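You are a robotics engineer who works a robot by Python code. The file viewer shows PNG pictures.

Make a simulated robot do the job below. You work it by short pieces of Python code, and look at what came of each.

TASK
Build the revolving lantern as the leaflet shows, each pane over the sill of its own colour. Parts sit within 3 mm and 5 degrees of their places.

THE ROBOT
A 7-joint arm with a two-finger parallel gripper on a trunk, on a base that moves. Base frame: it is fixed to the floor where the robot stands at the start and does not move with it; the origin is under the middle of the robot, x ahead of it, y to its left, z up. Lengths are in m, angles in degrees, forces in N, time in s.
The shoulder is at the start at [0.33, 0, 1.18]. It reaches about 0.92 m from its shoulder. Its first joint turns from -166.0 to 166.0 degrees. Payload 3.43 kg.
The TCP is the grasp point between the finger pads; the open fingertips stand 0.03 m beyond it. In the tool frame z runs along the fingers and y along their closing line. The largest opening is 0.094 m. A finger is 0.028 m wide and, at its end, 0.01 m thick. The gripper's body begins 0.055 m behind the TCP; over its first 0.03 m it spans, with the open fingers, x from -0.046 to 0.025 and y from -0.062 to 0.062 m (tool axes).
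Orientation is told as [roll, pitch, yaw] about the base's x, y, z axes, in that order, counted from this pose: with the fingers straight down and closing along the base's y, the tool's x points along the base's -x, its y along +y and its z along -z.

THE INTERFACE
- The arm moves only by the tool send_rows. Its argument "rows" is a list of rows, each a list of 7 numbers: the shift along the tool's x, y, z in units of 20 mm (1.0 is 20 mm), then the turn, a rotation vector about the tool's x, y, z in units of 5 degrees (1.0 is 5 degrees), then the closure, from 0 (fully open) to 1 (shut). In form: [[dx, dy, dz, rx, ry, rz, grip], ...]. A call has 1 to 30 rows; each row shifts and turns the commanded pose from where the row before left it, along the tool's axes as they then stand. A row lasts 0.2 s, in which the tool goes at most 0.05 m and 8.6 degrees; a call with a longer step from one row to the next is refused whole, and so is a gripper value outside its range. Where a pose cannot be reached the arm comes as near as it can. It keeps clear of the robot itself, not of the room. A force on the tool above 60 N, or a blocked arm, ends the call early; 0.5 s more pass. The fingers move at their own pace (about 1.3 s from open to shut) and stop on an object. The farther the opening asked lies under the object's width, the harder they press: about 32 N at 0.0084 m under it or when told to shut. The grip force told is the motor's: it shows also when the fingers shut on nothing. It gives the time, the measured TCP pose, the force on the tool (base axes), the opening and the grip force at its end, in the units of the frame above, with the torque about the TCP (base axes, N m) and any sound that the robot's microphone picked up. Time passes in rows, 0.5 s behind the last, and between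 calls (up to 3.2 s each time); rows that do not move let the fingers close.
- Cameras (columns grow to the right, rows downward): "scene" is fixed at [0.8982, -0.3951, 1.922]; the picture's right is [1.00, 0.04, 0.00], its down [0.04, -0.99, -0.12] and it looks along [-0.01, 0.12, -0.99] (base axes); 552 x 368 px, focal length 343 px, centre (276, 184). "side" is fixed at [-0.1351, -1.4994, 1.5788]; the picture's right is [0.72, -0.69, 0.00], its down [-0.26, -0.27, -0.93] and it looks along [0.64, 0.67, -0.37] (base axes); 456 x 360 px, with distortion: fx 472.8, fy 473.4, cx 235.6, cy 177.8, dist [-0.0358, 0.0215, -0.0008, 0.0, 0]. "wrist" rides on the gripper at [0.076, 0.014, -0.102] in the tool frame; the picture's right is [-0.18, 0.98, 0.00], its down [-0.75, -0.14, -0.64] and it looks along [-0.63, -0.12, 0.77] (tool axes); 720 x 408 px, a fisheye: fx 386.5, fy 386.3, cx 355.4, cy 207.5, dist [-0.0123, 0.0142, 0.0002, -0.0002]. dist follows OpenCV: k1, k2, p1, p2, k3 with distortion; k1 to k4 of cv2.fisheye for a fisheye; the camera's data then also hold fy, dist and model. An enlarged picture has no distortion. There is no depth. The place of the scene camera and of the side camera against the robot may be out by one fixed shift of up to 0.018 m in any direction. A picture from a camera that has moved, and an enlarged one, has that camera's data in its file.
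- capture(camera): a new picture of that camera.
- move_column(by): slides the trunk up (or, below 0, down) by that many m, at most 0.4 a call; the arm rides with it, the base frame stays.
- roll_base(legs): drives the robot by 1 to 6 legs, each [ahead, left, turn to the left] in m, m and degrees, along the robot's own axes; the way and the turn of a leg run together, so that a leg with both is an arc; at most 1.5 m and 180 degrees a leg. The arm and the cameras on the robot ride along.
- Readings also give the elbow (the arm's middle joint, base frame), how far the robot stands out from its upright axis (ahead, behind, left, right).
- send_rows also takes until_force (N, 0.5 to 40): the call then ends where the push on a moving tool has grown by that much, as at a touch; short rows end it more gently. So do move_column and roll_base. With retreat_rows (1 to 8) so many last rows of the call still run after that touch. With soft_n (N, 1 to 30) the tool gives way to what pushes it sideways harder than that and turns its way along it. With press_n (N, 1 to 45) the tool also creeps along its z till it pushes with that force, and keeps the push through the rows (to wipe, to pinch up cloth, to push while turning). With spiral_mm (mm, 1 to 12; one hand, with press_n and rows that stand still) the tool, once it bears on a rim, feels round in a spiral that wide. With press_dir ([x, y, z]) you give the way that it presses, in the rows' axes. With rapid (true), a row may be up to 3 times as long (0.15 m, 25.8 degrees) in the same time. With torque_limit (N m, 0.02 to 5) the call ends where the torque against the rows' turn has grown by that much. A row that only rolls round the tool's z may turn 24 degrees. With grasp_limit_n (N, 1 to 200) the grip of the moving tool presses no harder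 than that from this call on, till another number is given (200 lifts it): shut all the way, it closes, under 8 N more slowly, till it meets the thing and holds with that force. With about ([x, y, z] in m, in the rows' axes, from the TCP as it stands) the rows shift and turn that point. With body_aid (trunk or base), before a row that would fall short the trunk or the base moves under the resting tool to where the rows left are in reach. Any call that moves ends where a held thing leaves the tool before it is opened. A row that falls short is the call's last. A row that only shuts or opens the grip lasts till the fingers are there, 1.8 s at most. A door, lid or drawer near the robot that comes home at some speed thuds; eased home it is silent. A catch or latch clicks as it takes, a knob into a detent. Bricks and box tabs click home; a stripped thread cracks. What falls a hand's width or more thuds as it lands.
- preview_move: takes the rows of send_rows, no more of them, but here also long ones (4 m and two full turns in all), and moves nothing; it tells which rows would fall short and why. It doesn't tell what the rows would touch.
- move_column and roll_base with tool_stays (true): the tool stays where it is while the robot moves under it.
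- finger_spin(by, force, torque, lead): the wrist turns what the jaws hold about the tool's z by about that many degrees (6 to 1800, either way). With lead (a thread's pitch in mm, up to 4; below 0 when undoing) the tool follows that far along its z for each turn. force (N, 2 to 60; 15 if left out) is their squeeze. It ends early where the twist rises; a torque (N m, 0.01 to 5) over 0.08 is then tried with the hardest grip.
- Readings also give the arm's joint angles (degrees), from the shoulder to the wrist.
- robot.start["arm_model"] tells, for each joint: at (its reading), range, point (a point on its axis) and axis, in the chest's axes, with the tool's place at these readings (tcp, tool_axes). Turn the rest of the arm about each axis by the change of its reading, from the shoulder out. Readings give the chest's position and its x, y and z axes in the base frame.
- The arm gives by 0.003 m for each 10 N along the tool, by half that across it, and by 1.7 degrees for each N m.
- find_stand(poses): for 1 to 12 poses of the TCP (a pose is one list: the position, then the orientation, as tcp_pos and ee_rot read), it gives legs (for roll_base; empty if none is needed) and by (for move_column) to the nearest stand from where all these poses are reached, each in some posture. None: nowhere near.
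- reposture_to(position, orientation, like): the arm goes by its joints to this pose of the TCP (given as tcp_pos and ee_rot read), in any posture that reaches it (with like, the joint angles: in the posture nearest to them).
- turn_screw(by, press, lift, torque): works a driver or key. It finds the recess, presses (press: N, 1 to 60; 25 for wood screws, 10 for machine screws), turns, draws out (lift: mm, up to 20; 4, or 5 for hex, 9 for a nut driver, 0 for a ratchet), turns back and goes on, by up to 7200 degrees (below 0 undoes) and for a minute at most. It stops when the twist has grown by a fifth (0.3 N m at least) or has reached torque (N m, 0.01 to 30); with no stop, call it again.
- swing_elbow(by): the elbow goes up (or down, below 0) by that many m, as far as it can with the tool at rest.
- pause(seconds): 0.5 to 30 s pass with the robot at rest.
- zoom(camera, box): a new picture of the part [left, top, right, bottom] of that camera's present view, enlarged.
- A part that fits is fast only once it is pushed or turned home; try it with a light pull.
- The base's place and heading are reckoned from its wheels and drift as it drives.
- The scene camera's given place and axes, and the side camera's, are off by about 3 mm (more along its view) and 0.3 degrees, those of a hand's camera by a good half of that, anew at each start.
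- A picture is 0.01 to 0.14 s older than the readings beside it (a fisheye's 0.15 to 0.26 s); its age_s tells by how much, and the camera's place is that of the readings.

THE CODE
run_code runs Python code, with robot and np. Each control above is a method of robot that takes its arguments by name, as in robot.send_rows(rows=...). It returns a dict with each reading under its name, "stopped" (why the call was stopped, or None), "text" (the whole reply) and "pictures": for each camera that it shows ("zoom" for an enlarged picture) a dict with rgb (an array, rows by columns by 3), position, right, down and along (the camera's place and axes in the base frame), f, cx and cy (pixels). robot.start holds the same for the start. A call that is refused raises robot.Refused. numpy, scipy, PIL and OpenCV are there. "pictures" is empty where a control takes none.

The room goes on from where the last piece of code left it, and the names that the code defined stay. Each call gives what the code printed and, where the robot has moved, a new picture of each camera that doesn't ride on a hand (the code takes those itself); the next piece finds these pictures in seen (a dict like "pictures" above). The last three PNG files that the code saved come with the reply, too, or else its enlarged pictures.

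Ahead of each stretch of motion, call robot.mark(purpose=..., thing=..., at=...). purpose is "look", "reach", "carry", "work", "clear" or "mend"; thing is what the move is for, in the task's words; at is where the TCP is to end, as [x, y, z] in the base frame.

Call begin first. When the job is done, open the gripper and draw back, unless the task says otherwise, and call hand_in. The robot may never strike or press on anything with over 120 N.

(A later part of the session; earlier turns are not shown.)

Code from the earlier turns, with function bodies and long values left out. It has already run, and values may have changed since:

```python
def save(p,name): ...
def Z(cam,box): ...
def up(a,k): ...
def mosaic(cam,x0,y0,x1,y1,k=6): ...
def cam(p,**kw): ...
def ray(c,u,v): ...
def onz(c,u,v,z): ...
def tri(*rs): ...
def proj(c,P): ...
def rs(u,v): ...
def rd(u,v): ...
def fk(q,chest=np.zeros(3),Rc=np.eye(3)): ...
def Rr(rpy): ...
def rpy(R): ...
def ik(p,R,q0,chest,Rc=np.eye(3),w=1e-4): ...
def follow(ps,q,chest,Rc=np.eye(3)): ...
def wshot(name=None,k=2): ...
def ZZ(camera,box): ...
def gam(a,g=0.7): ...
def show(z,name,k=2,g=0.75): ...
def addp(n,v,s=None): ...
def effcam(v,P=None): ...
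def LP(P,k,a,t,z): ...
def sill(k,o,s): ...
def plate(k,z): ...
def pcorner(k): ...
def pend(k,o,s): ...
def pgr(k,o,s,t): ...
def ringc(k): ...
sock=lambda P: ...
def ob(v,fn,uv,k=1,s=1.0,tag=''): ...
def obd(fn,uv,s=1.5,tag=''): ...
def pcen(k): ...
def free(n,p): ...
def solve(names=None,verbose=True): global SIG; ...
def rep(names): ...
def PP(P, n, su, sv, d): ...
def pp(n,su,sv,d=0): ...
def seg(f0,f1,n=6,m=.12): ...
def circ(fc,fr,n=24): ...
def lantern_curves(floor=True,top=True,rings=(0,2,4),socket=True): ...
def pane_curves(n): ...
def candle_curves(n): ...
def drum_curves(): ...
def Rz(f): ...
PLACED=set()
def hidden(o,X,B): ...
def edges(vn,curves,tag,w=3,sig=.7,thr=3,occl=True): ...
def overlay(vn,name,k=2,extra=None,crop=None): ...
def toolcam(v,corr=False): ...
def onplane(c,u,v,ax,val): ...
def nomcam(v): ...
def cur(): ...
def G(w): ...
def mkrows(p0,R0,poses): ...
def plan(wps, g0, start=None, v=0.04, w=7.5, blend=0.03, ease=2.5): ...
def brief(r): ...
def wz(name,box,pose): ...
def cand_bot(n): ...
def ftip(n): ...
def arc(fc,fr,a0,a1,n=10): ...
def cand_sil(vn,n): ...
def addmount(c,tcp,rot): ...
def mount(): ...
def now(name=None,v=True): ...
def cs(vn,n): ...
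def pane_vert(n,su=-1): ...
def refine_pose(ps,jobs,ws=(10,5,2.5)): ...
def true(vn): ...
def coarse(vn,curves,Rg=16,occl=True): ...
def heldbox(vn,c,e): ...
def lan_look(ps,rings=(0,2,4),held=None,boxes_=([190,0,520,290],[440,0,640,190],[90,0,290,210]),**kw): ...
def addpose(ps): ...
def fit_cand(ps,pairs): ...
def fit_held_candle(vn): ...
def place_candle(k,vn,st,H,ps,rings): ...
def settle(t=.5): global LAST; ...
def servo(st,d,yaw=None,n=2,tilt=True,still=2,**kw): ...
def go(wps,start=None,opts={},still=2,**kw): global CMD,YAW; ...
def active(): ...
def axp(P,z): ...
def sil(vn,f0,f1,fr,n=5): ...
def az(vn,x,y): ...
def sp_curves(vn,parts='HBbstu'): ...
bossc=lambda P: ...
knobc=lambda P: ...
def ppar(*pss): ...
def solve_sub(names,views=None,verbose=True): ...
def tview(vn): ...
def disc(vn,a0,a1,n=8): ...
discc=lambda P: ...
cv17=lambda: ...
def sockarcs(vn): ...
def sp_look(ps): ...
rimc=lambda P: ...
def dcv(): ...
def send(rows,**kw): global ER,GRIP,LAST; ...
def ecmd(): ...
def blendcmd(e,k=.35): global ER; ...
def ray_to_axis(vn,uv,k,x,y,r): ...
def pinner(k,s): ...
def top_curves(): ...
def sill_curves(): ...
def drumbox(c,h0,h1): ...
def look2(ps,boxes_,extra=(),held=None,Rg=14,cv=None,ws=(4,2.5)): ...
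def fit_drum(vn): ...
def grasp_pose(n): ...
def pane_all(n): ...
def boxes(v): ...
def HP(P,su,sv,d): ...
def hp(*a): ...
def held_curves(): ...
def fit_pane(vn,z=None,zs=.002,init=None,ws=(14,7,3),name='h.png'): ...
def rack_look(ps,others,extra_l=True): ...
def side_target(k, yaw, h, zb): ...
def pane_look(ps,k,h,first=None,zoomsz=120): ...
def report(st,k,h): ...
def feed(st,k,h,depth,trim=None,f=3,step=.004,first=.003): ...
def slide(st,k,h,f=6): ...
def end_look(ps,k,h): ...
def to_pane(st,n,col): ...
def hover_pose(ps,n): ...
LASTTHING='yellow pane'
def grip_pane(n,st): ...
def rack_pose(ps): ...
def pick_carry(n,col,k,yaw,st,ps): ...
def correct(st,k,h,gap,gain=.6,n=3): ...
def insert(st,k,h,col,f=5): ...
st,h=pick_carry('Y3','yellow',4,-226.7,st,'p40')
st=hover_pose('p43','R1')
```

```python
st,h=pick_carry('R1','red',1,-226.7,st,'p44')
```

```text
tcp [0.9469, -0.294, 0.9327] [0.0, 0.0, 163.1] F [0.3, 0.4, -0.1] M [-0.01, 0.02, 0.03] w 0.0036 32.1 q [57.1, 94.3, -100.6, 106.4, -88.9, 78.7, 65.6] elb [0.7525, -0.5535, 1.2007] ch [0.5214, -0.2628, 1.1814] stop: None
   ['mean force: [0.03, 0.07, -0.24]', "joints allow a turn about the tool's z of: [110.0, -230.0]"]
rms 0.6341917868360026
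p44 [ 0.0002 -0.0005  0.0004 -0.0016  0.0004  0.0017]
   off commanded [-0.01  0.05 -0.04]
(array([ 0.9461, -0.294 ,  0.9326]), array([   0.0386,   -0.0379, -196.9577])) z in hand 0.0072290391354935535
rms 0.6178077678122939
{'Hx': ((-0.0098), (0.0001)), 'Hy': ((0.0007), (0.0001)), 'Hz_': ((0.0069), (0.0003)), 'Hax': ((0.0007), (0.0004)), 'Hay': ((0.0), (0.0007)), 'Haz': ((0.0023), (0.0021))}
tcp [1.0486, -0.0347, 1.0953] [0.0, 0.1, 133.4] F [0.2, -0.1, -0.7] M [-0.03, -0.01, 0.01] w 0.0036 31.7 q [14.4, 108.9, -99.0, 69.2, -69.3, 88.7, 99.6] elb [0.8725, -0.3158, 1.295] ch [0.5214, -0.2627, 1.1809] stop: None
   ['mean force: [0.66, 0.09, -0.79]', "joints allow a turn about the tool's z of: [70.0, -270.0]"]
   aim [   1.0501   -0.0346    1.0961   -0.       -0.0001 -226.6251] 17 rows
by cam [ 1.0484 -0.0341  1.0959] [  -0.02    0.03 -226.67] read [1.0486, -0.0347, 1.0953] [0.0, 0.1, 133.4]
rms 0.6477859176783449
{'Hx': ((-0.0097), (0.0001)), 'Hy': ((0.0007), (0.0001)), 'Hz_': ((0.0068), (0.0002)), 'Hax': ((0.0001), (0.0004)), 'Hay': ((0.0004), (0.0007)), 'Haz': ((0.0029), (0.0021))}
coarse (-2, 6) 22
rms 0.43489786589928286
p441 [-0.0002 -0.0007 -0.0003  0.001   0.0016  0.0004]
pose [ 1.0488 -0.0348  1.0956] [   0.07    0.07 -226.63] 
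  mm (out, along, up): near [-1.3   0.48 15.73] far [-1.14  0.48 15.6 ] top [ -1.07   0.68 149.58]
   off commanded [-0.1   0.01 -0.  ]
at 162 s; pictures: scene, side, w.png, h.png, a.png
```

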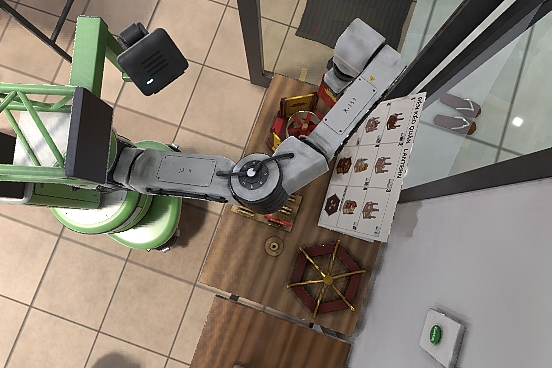

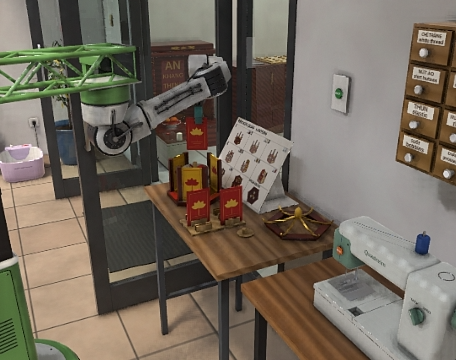

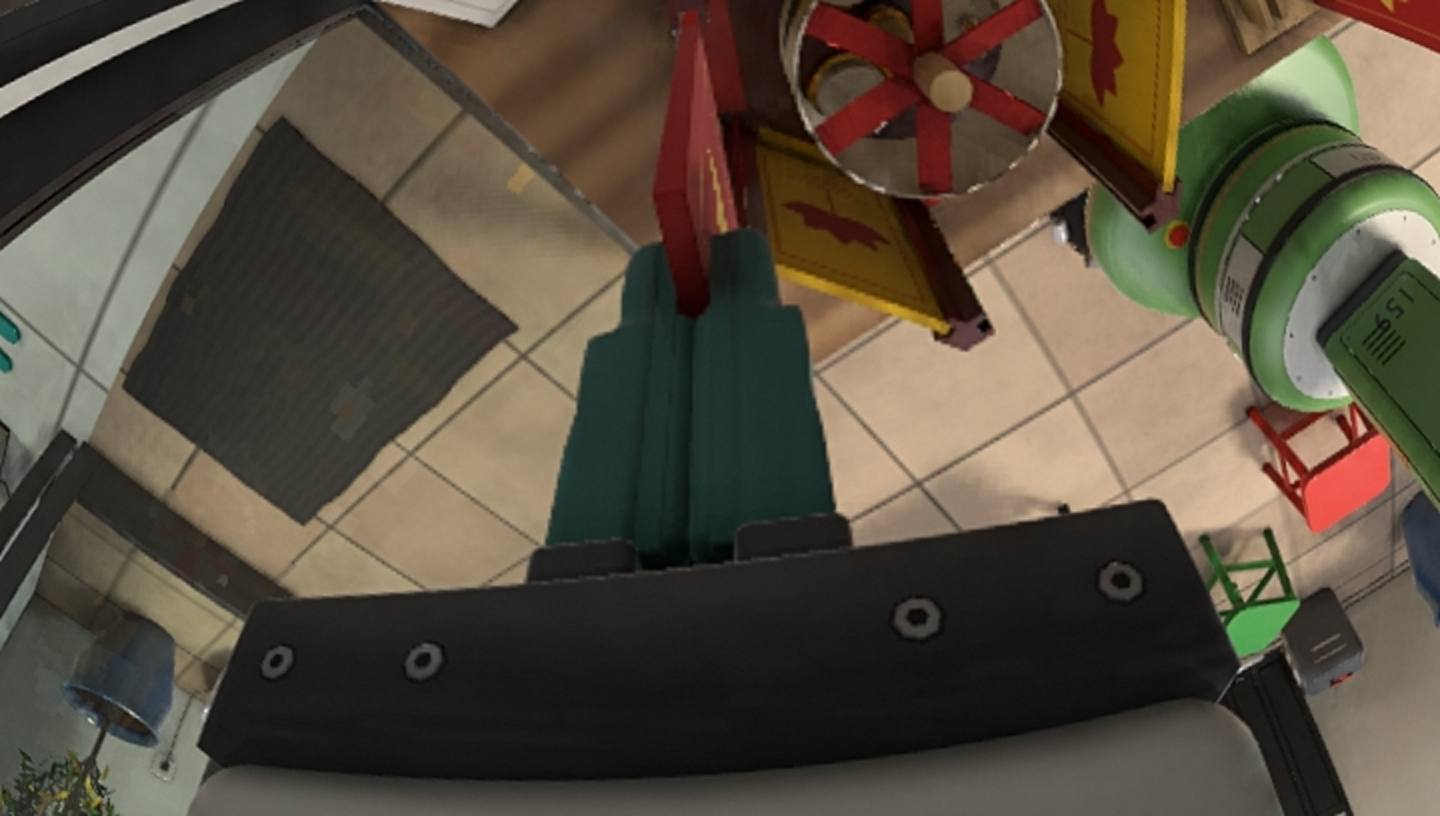

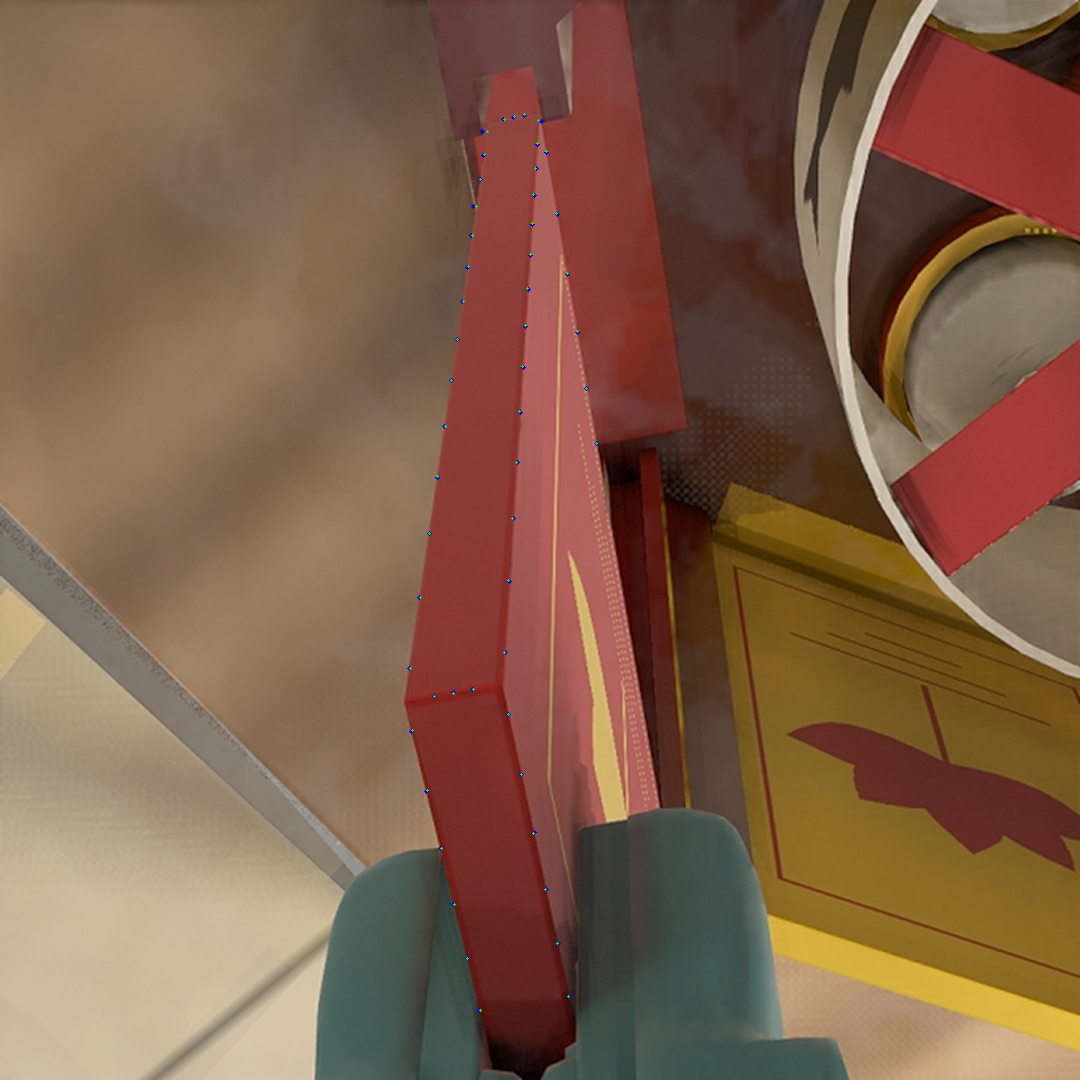

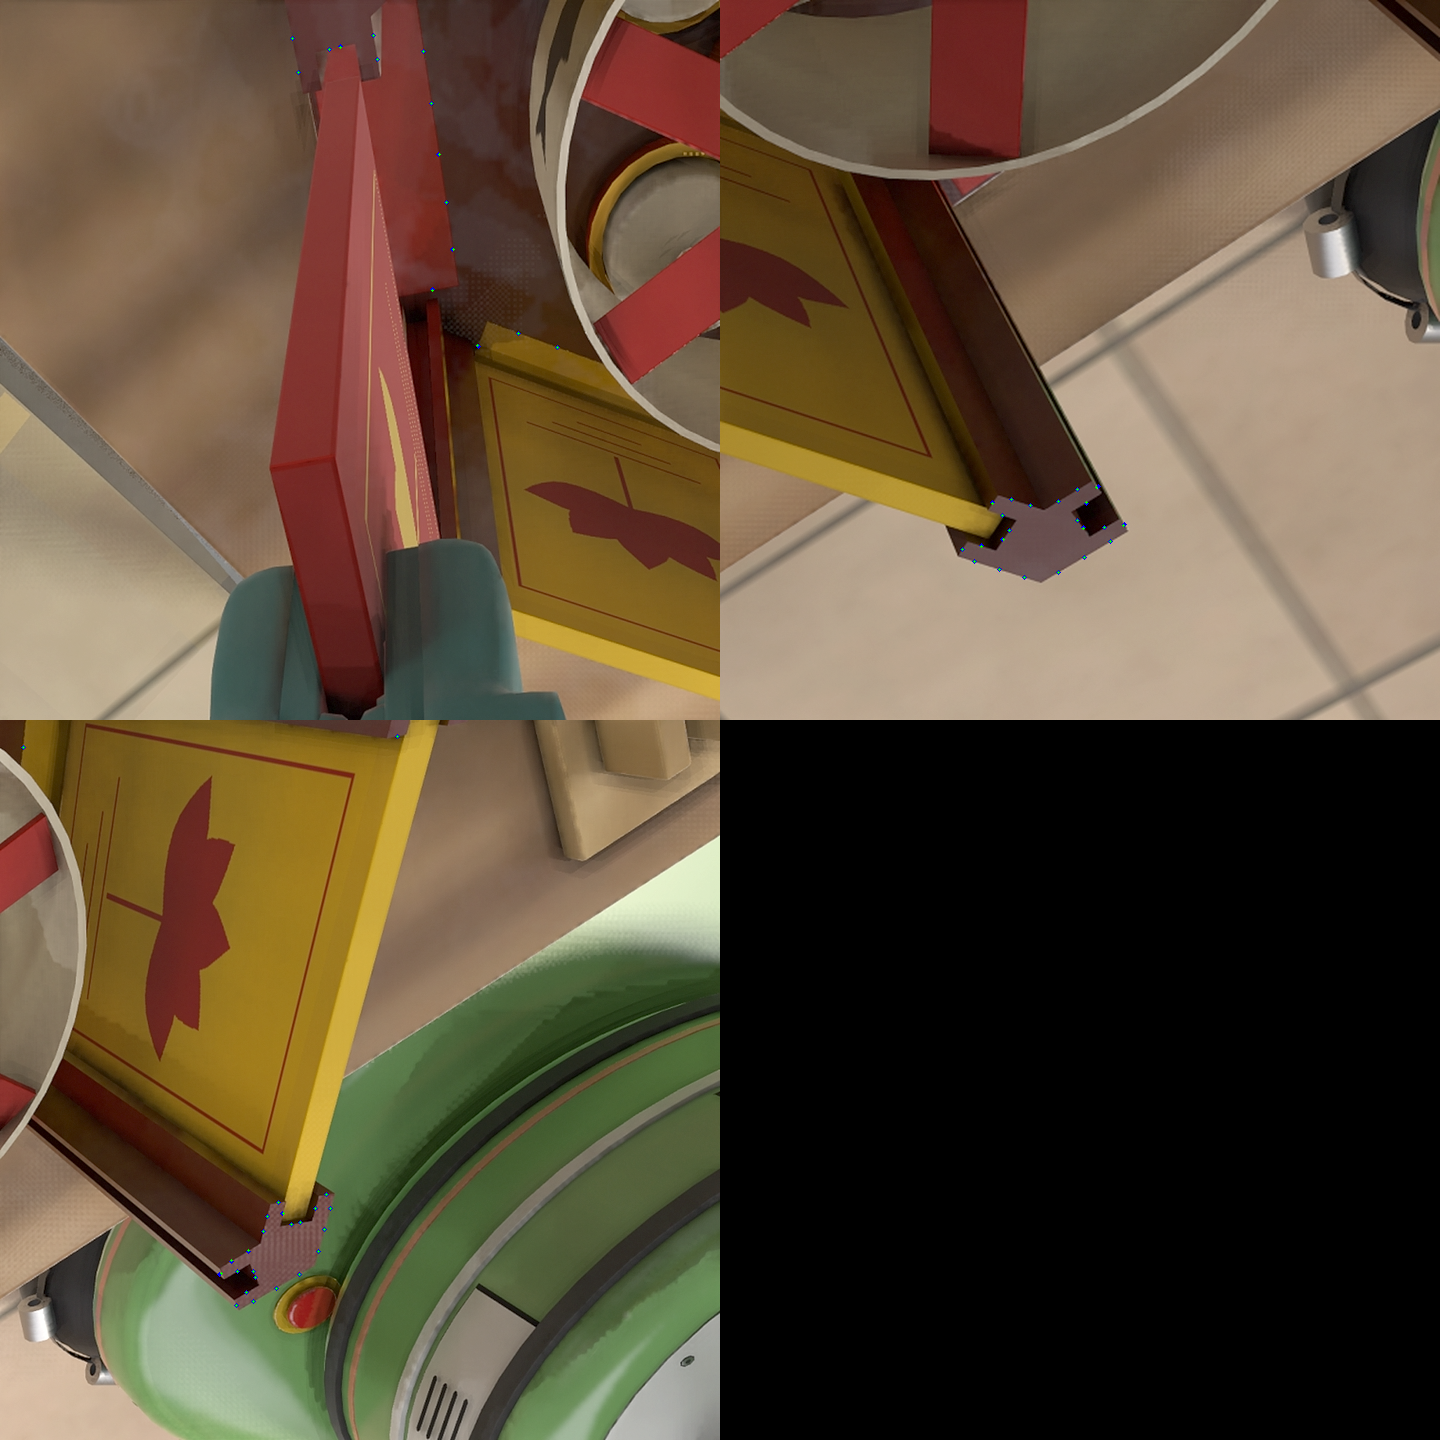

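```python
correct(st,1,h,.008); st,ns=pane_look('p45',1,h)
```

```text
shift mm [ 0.73  0.29 -7.67] turn [0. 0. 0.]
tcp [1.0492, -0.0343, 1.0887] [0.0, 0.2, 133.4] F [-0.1, -0.5, -0.1] M [-0.03, -0.04, -0.01] w 0.0036 31.9 q [14.3, 108.3, -99.4, 69.1, -69.7, 88.1, 99.5] elb [0.8737, -0.3141, 1.2924] ch [0.5214, -0.2627, 1.1809] stop: None
   ['mean force: [-0.31, 0.0, 0.07]', "joints allow a turn about the tool's z of: [70.0, -270.0]"]
coarse (5, 1) 22
rms 0.4120261712619261
p45 [-0.0008 -0.0001  0.0004  0.0003  0.0009 -0.0007]
pose [ 1.0504 -0.0349  1.0881] [   0.      0.13 -226.59] 
  mm (out, along, up): near [-0.05 -0.95  8.25] far [ 0.05 -0.95  8.02] top [ -0.01  -0.59 142.04]
at 163 s; pictures: scene, side, a.png
```

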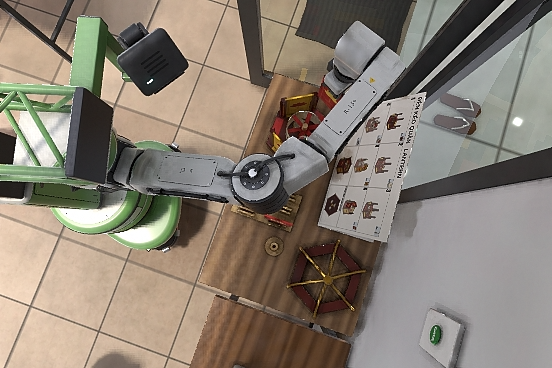

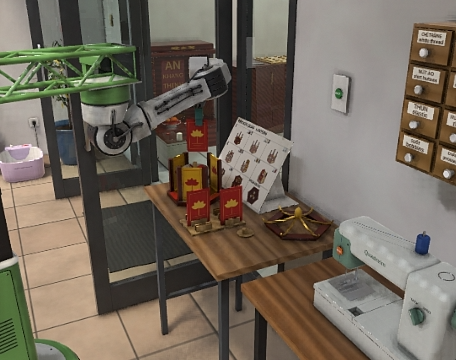

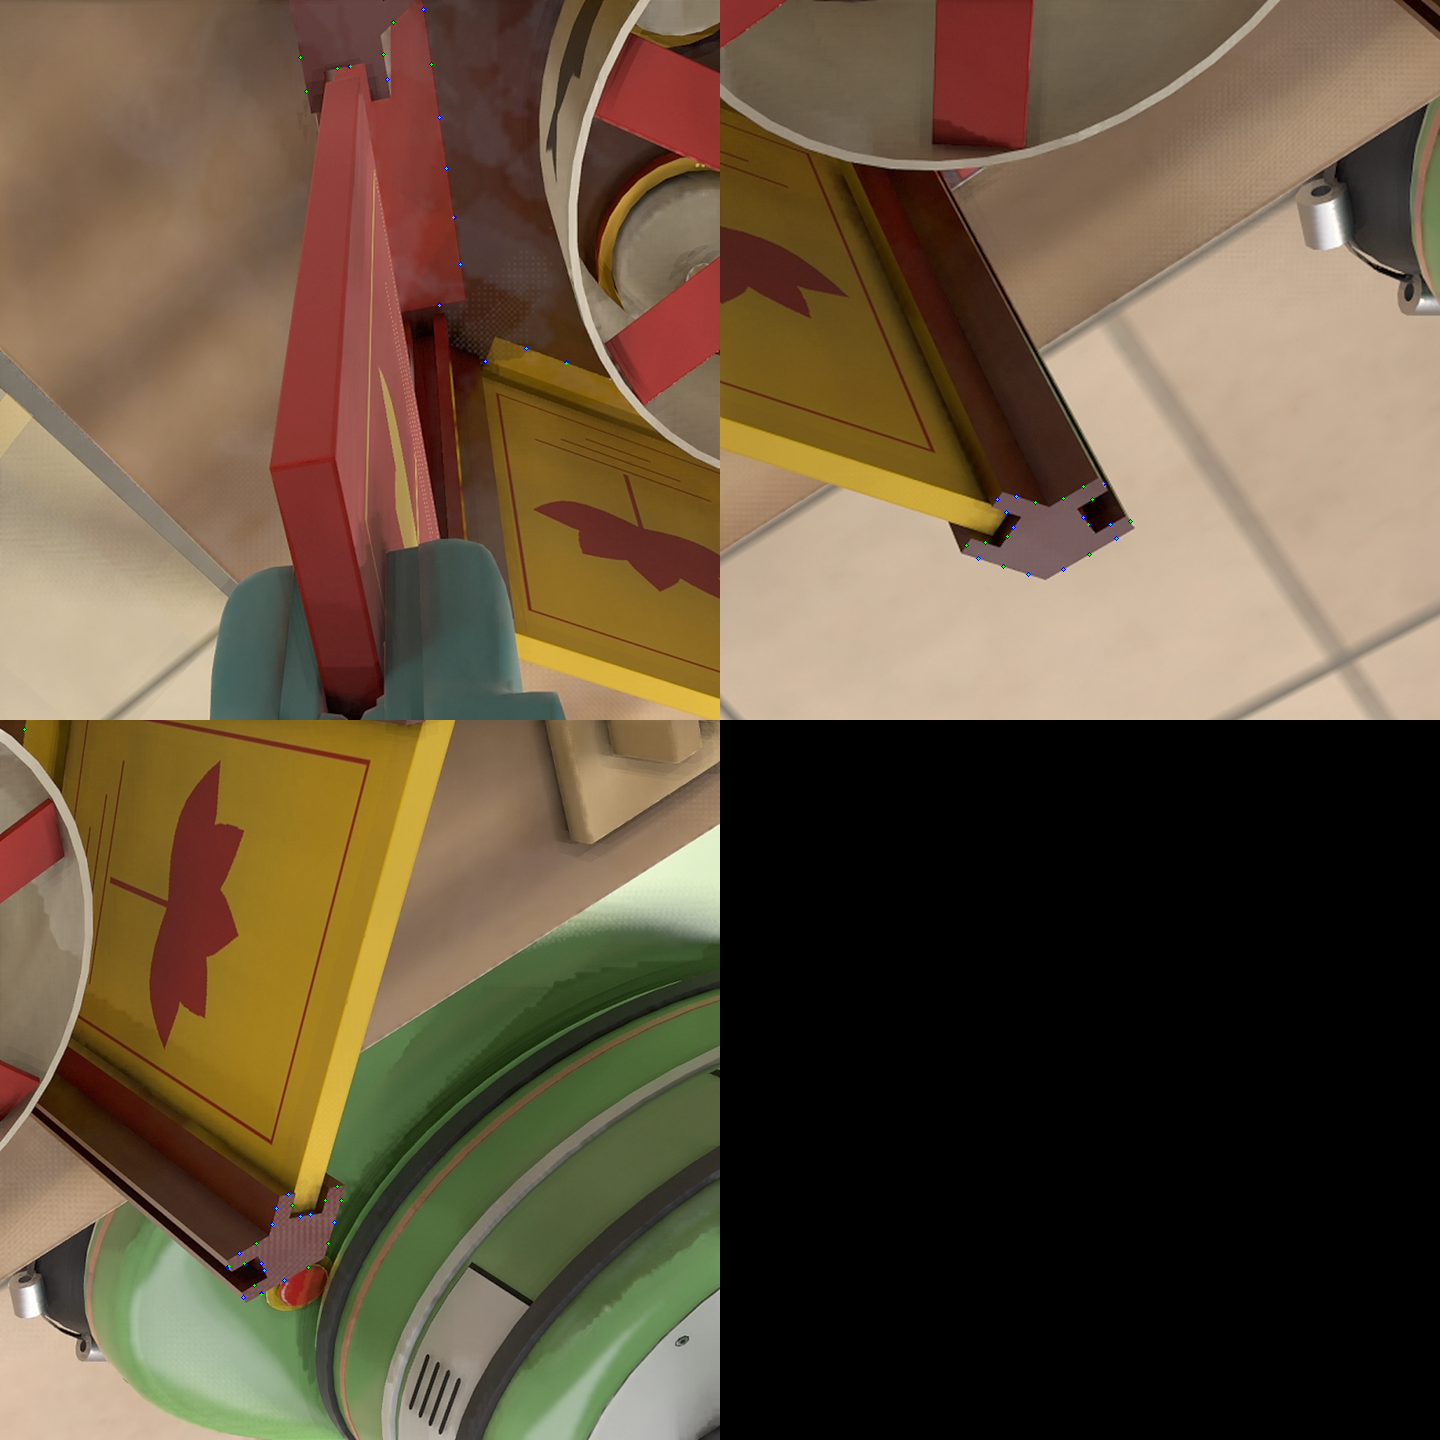

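```python
insert(st,1,h,'red'); st=end_look('p46',1,h)
```

```text
pose [ 1.0504 -0.0349  1.0881] [   0.      0.13 -226.59] 
  mm (out, along, up): near [-0.05 -0.95  8.25] far [ 0.05 -0.95  8.02] top [ -0.01  -0.59 142.04]
   off commanded [-0.06 -0.09  0.03]
tcp [1.0499, -0.0365, 0.9431] [0.0, 0.0, 133.4] F [-1.4, -1.0, 2.5] M [0.02, 0.03, -0.02] w 0.0036 31.8 q [13.6, 97.2, -106.6, 71.3, -77.6, 76.8, 101.7] elb [0.8904, -0.3153, 1.2174] ch [0.5214, -0.2627, 1.1809] stop: stopped in row 30: the force on the tool changed by as much as was asked; the commanded pose now lies on the row's line, as far along as the tool got
   ["joints allow a turn about the tool's z of: [70.0, -270.0]", "stopped in row 30: the force on the tool changed by as much as was asked; the commanded pose now lies on the row's line, as far along as the tool got"]
tcp [1.0499, -0.0364, 0.9431] [0.0, 0.0, 133.4] F [-0.1, -0.2, 1.5] M [0.06, 0.09, 0.01] w 0.0036 32.0 q [13.6, 97.2, -106.6, 71.3, -77.6, 76.8, 101.7] elb [0.8904, -0.3153, 1.2174] ch [0.5214, -0.2627, 1.1809] stop: None
   ['mean force: [-0.86, 0.08, 0.87]']
coarse (12, 2) 25
rms 0.6710060430005894
p46 [-0.0013 -0.     -0.0012 -0.0021  0.0003 -0.001 ]
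pose [ 1.0511 -0.0348  0.9444] [  -0.03    0.04 -226.59] 
  mm (out, along, up): near [   0.62   -1.12 -135.51] far [   0.72   -1.12 -135.6 ] top [ 0.59 -0.99 -1.64]
at 171 s; pictures: scene, side, w.png, a.png
```

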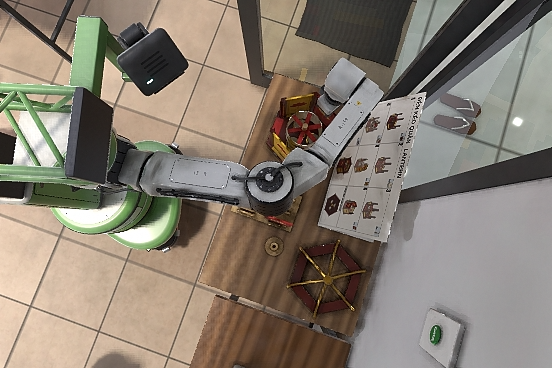

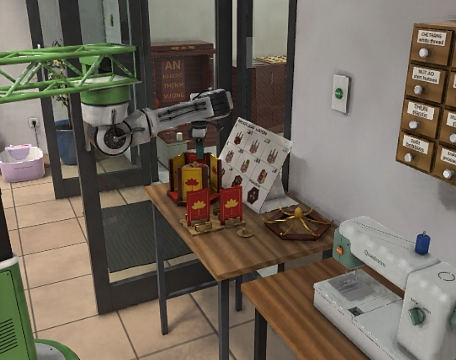

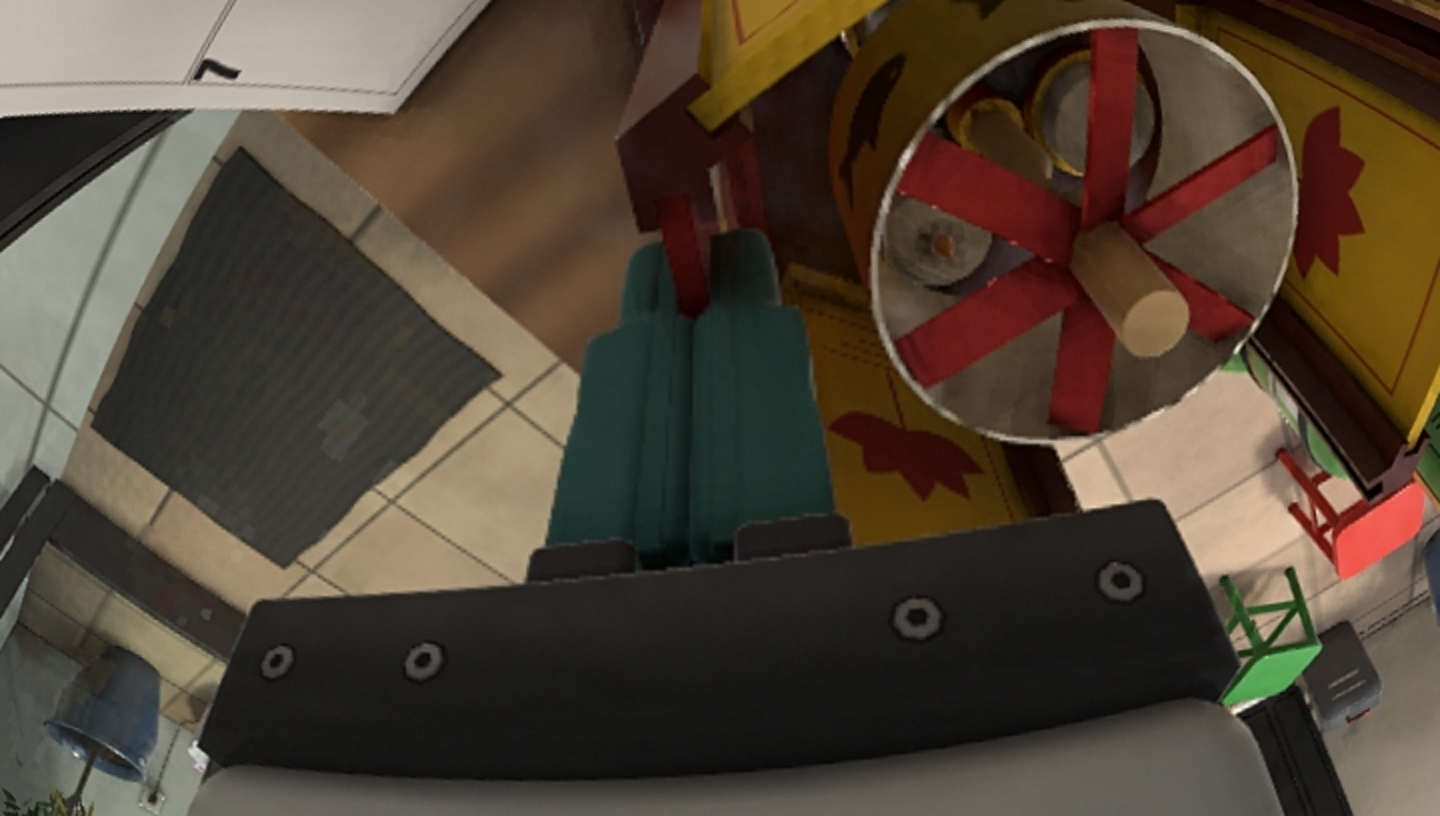

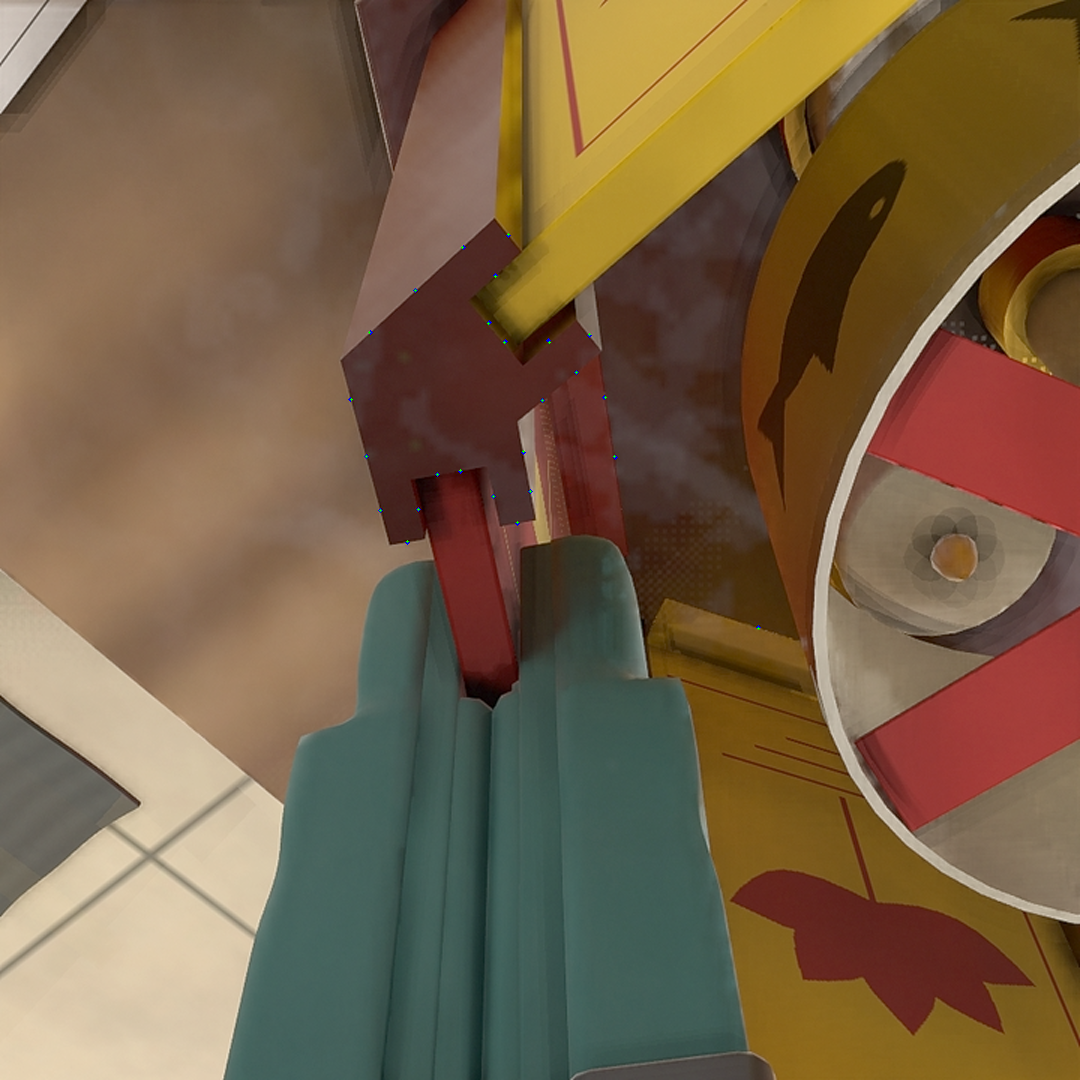

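```python
PLACED.add(1);blendcmd(st[1]);LASTTHING='red pane'
to_pane(st,'R2','red'); st=hover_pose('p47','R2')
```

```text
off commanded [ 0.05 -0.01  0.02]
tcp [1.0494, -0.0365, 0.9431] [0.0, 0.0, 133.4] F [0.0, 0.0, 0.6] M [-0.01, -0.03, 0.0] w 0.0214 0.1 q [13.6, 97.2, -106.6, 71.4, -77.6, 76.8, 101.8] elb [0.8904, -0.3153, 1.2174] ch [0.5214, -0.2627, 1.1809] stop: None
   ['mean force: [-0.36, -0.17, 0.78]', "joints allow a turn about the tool's z of: [70.0, -270.0]"]
tcp [0.8272, -0.3066, 0.9641] [-0.3, -0.3, 163.0] F [0.3, 0.3, -0.5] M [-0.01, 0.01, 0.05] w 0.0256 0.1 q [69.4, 103.8, -100.8, 129.2, -85.5, 72.9, 74.6] elb [0.6801, -0.591, 1.2645] ch [0.5213, -0.2629, 1.1809] stop: None
   ['mean force: [0.33, 0.21, -0.38]', "joints allow a turn about the tool's z of: [100.0, -240.0]"]
   aim [   0.8276   -0.3051    0.966     0.        0.     -196.8701] 15 rows
coarse (-3, -2) 34
rms 0.7823357650762546
   off commanded [ 0.3   0.27 -0.06]
(array([ 0.8277, -0.306 ,  0.9639]), array([  -0.2115,   -0.3418, -196.9292])) to grasp [-0.0001  0.0009 -0.0305]
at 175 s; pictures: scene, side, w.png, a.png
```

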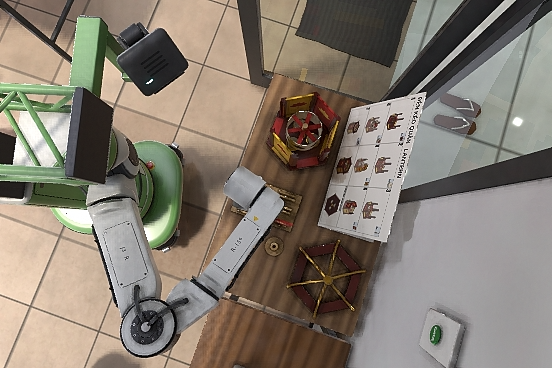

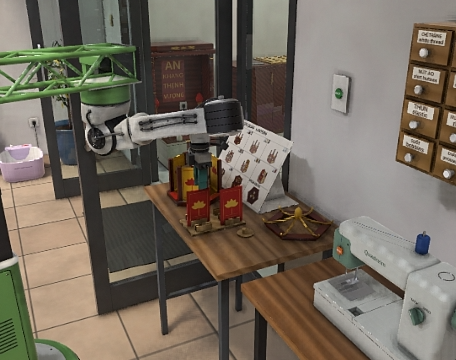

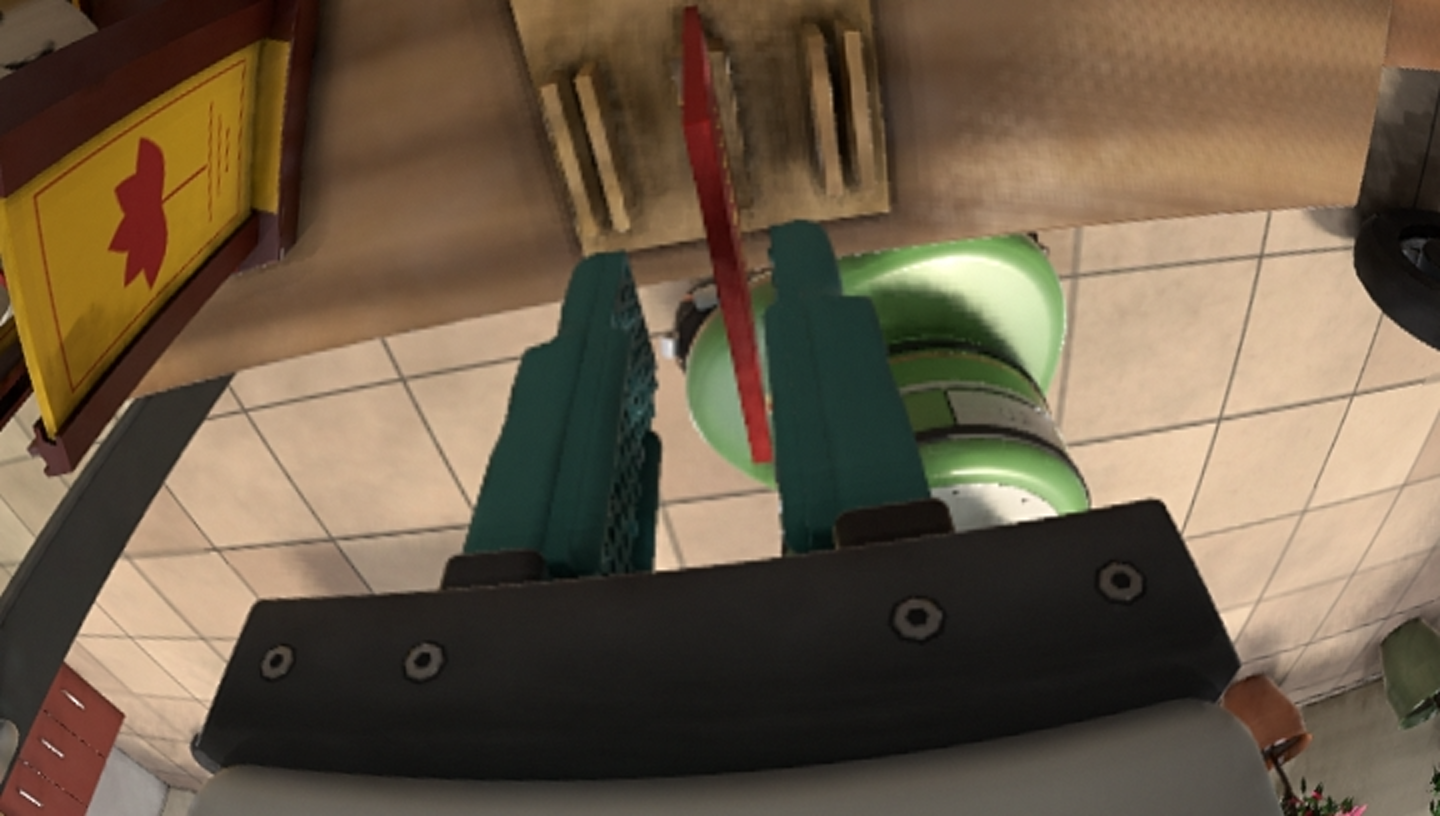

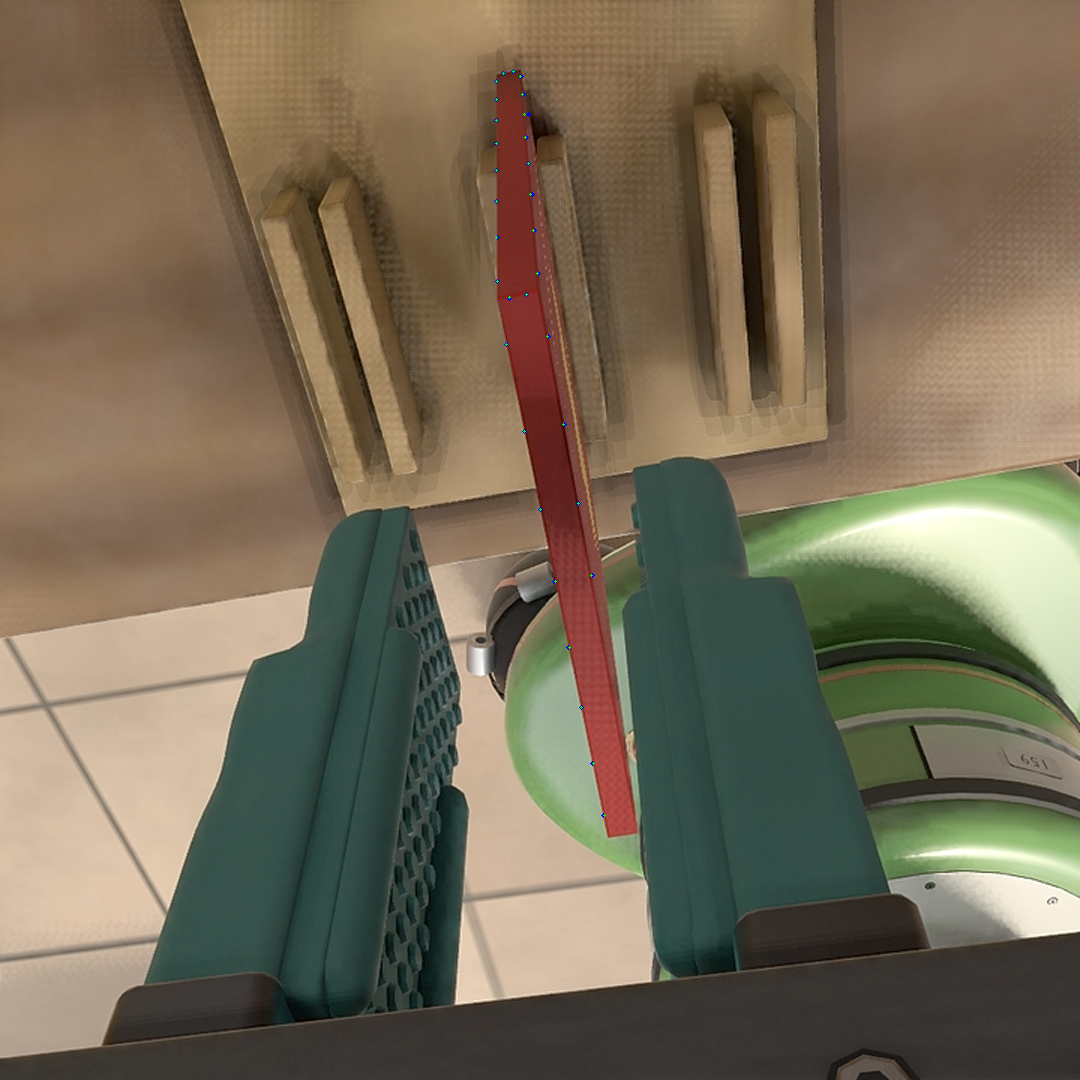

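```python
st,h=pick_carry('R2','red',3,-106.7,st,'p48')
```

```text
tcp [0.8264, -0.3044, 0.9342] [0.0, 0.4, 162.9] F [0.0, 0.6, -0.5] M [-0.02, -0.01, -0.02] w 0.004 31.8 q [67.7, 101.5, -104.7, 129.2, -90.6, 71.4, 77.1] elb [0.6929, -0.5873, 1.2463] ch [0.5213, -0.2628, 1.1809] stop: None
   ['mean force: [0.16, 0.4, -0.16]', "joints allow a turn about the tool's z of: [90.0, -240.0]"]
rms 0.42568256750171624
p48 [ 0.0007 -0.0001 -0.0008 -0.0015  0.0012  0.0007]
   off commanded [-0.1  -0.25 -0.02]
(array([ 0.8272, -0.3048,  0.9347]), array([   0.0953,    0.3822, -196.9124])) z in hand 0.009343830953728705
rms 0.5600826836989291
{'Hx': ((-0.0095), (0.0001)), 'Hy': ((0.0007), (0.0001)), 'Hz_': ((0.009), (0.0003)), 'Hax': ((0.0016), (0.0004)), 'Hay': ((-0.0052), (0.0007)), 'Haz': ((0.0), (0.0021))}
tcp [0.8958, -0.0533, 1.0973] [0.3, 0.3, -106.4] F [1.0, 0.3, 0.1] M [0.01, 0.0, 0.02] w 0.004 32.3 q [25.1, 103.7, -82.8, 103.3, -75.2, 93.2, 5.9] elb [0.8623, -0.3819, 1.2728] ch [0.5207, -0.2624, 1.1804] stop: None
   ['mean force: [-0.08, -0.03, -0.2]', "joints allow a turn about the tool's z of: [150.0, -180.0]"]
   aim [   0.8966   -0.0537    1.0982    0.        0.2959 -106.6915] 22 rows
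by cam [ 0.896  -0.0539  1.0974] [   0.11    0.5  -106.38] read [0.8958, -0.0533, 1.0973] [0.3, 0.3, -106.4]
rms 0.7563011859382586
{'Hx': ((-0.0094), (0.0001)), 'Hy': ((0.0007), (0.0001)), 'Hz_': ((0.0088), (0.0002)), 'Hax': ((-0.0002), (0.0004)), 'Hay': ((-0.0046), (0.0007)), 'Haz': ((0.0016), (0.0021))}
coarse (1, -7) 22
rms 0.5997887433918735
p481 [-0.0004  0.0004 -0.0005 -0.0018  0.0004  0.001 ]
pose [ 0.8957 -0.0539  1.0982] [   0.15    0.39 -106.41] 
  mm (out, along, up): near [ 0.58  0.04 16.23] far [ 0.29  0.04 16.04] top [  0.81   0.33 150.05]
   off commanded [ 0.04 -0.17  0.28]
at 181 s; pictures: scene, side, w.png, h.png, a.png
```

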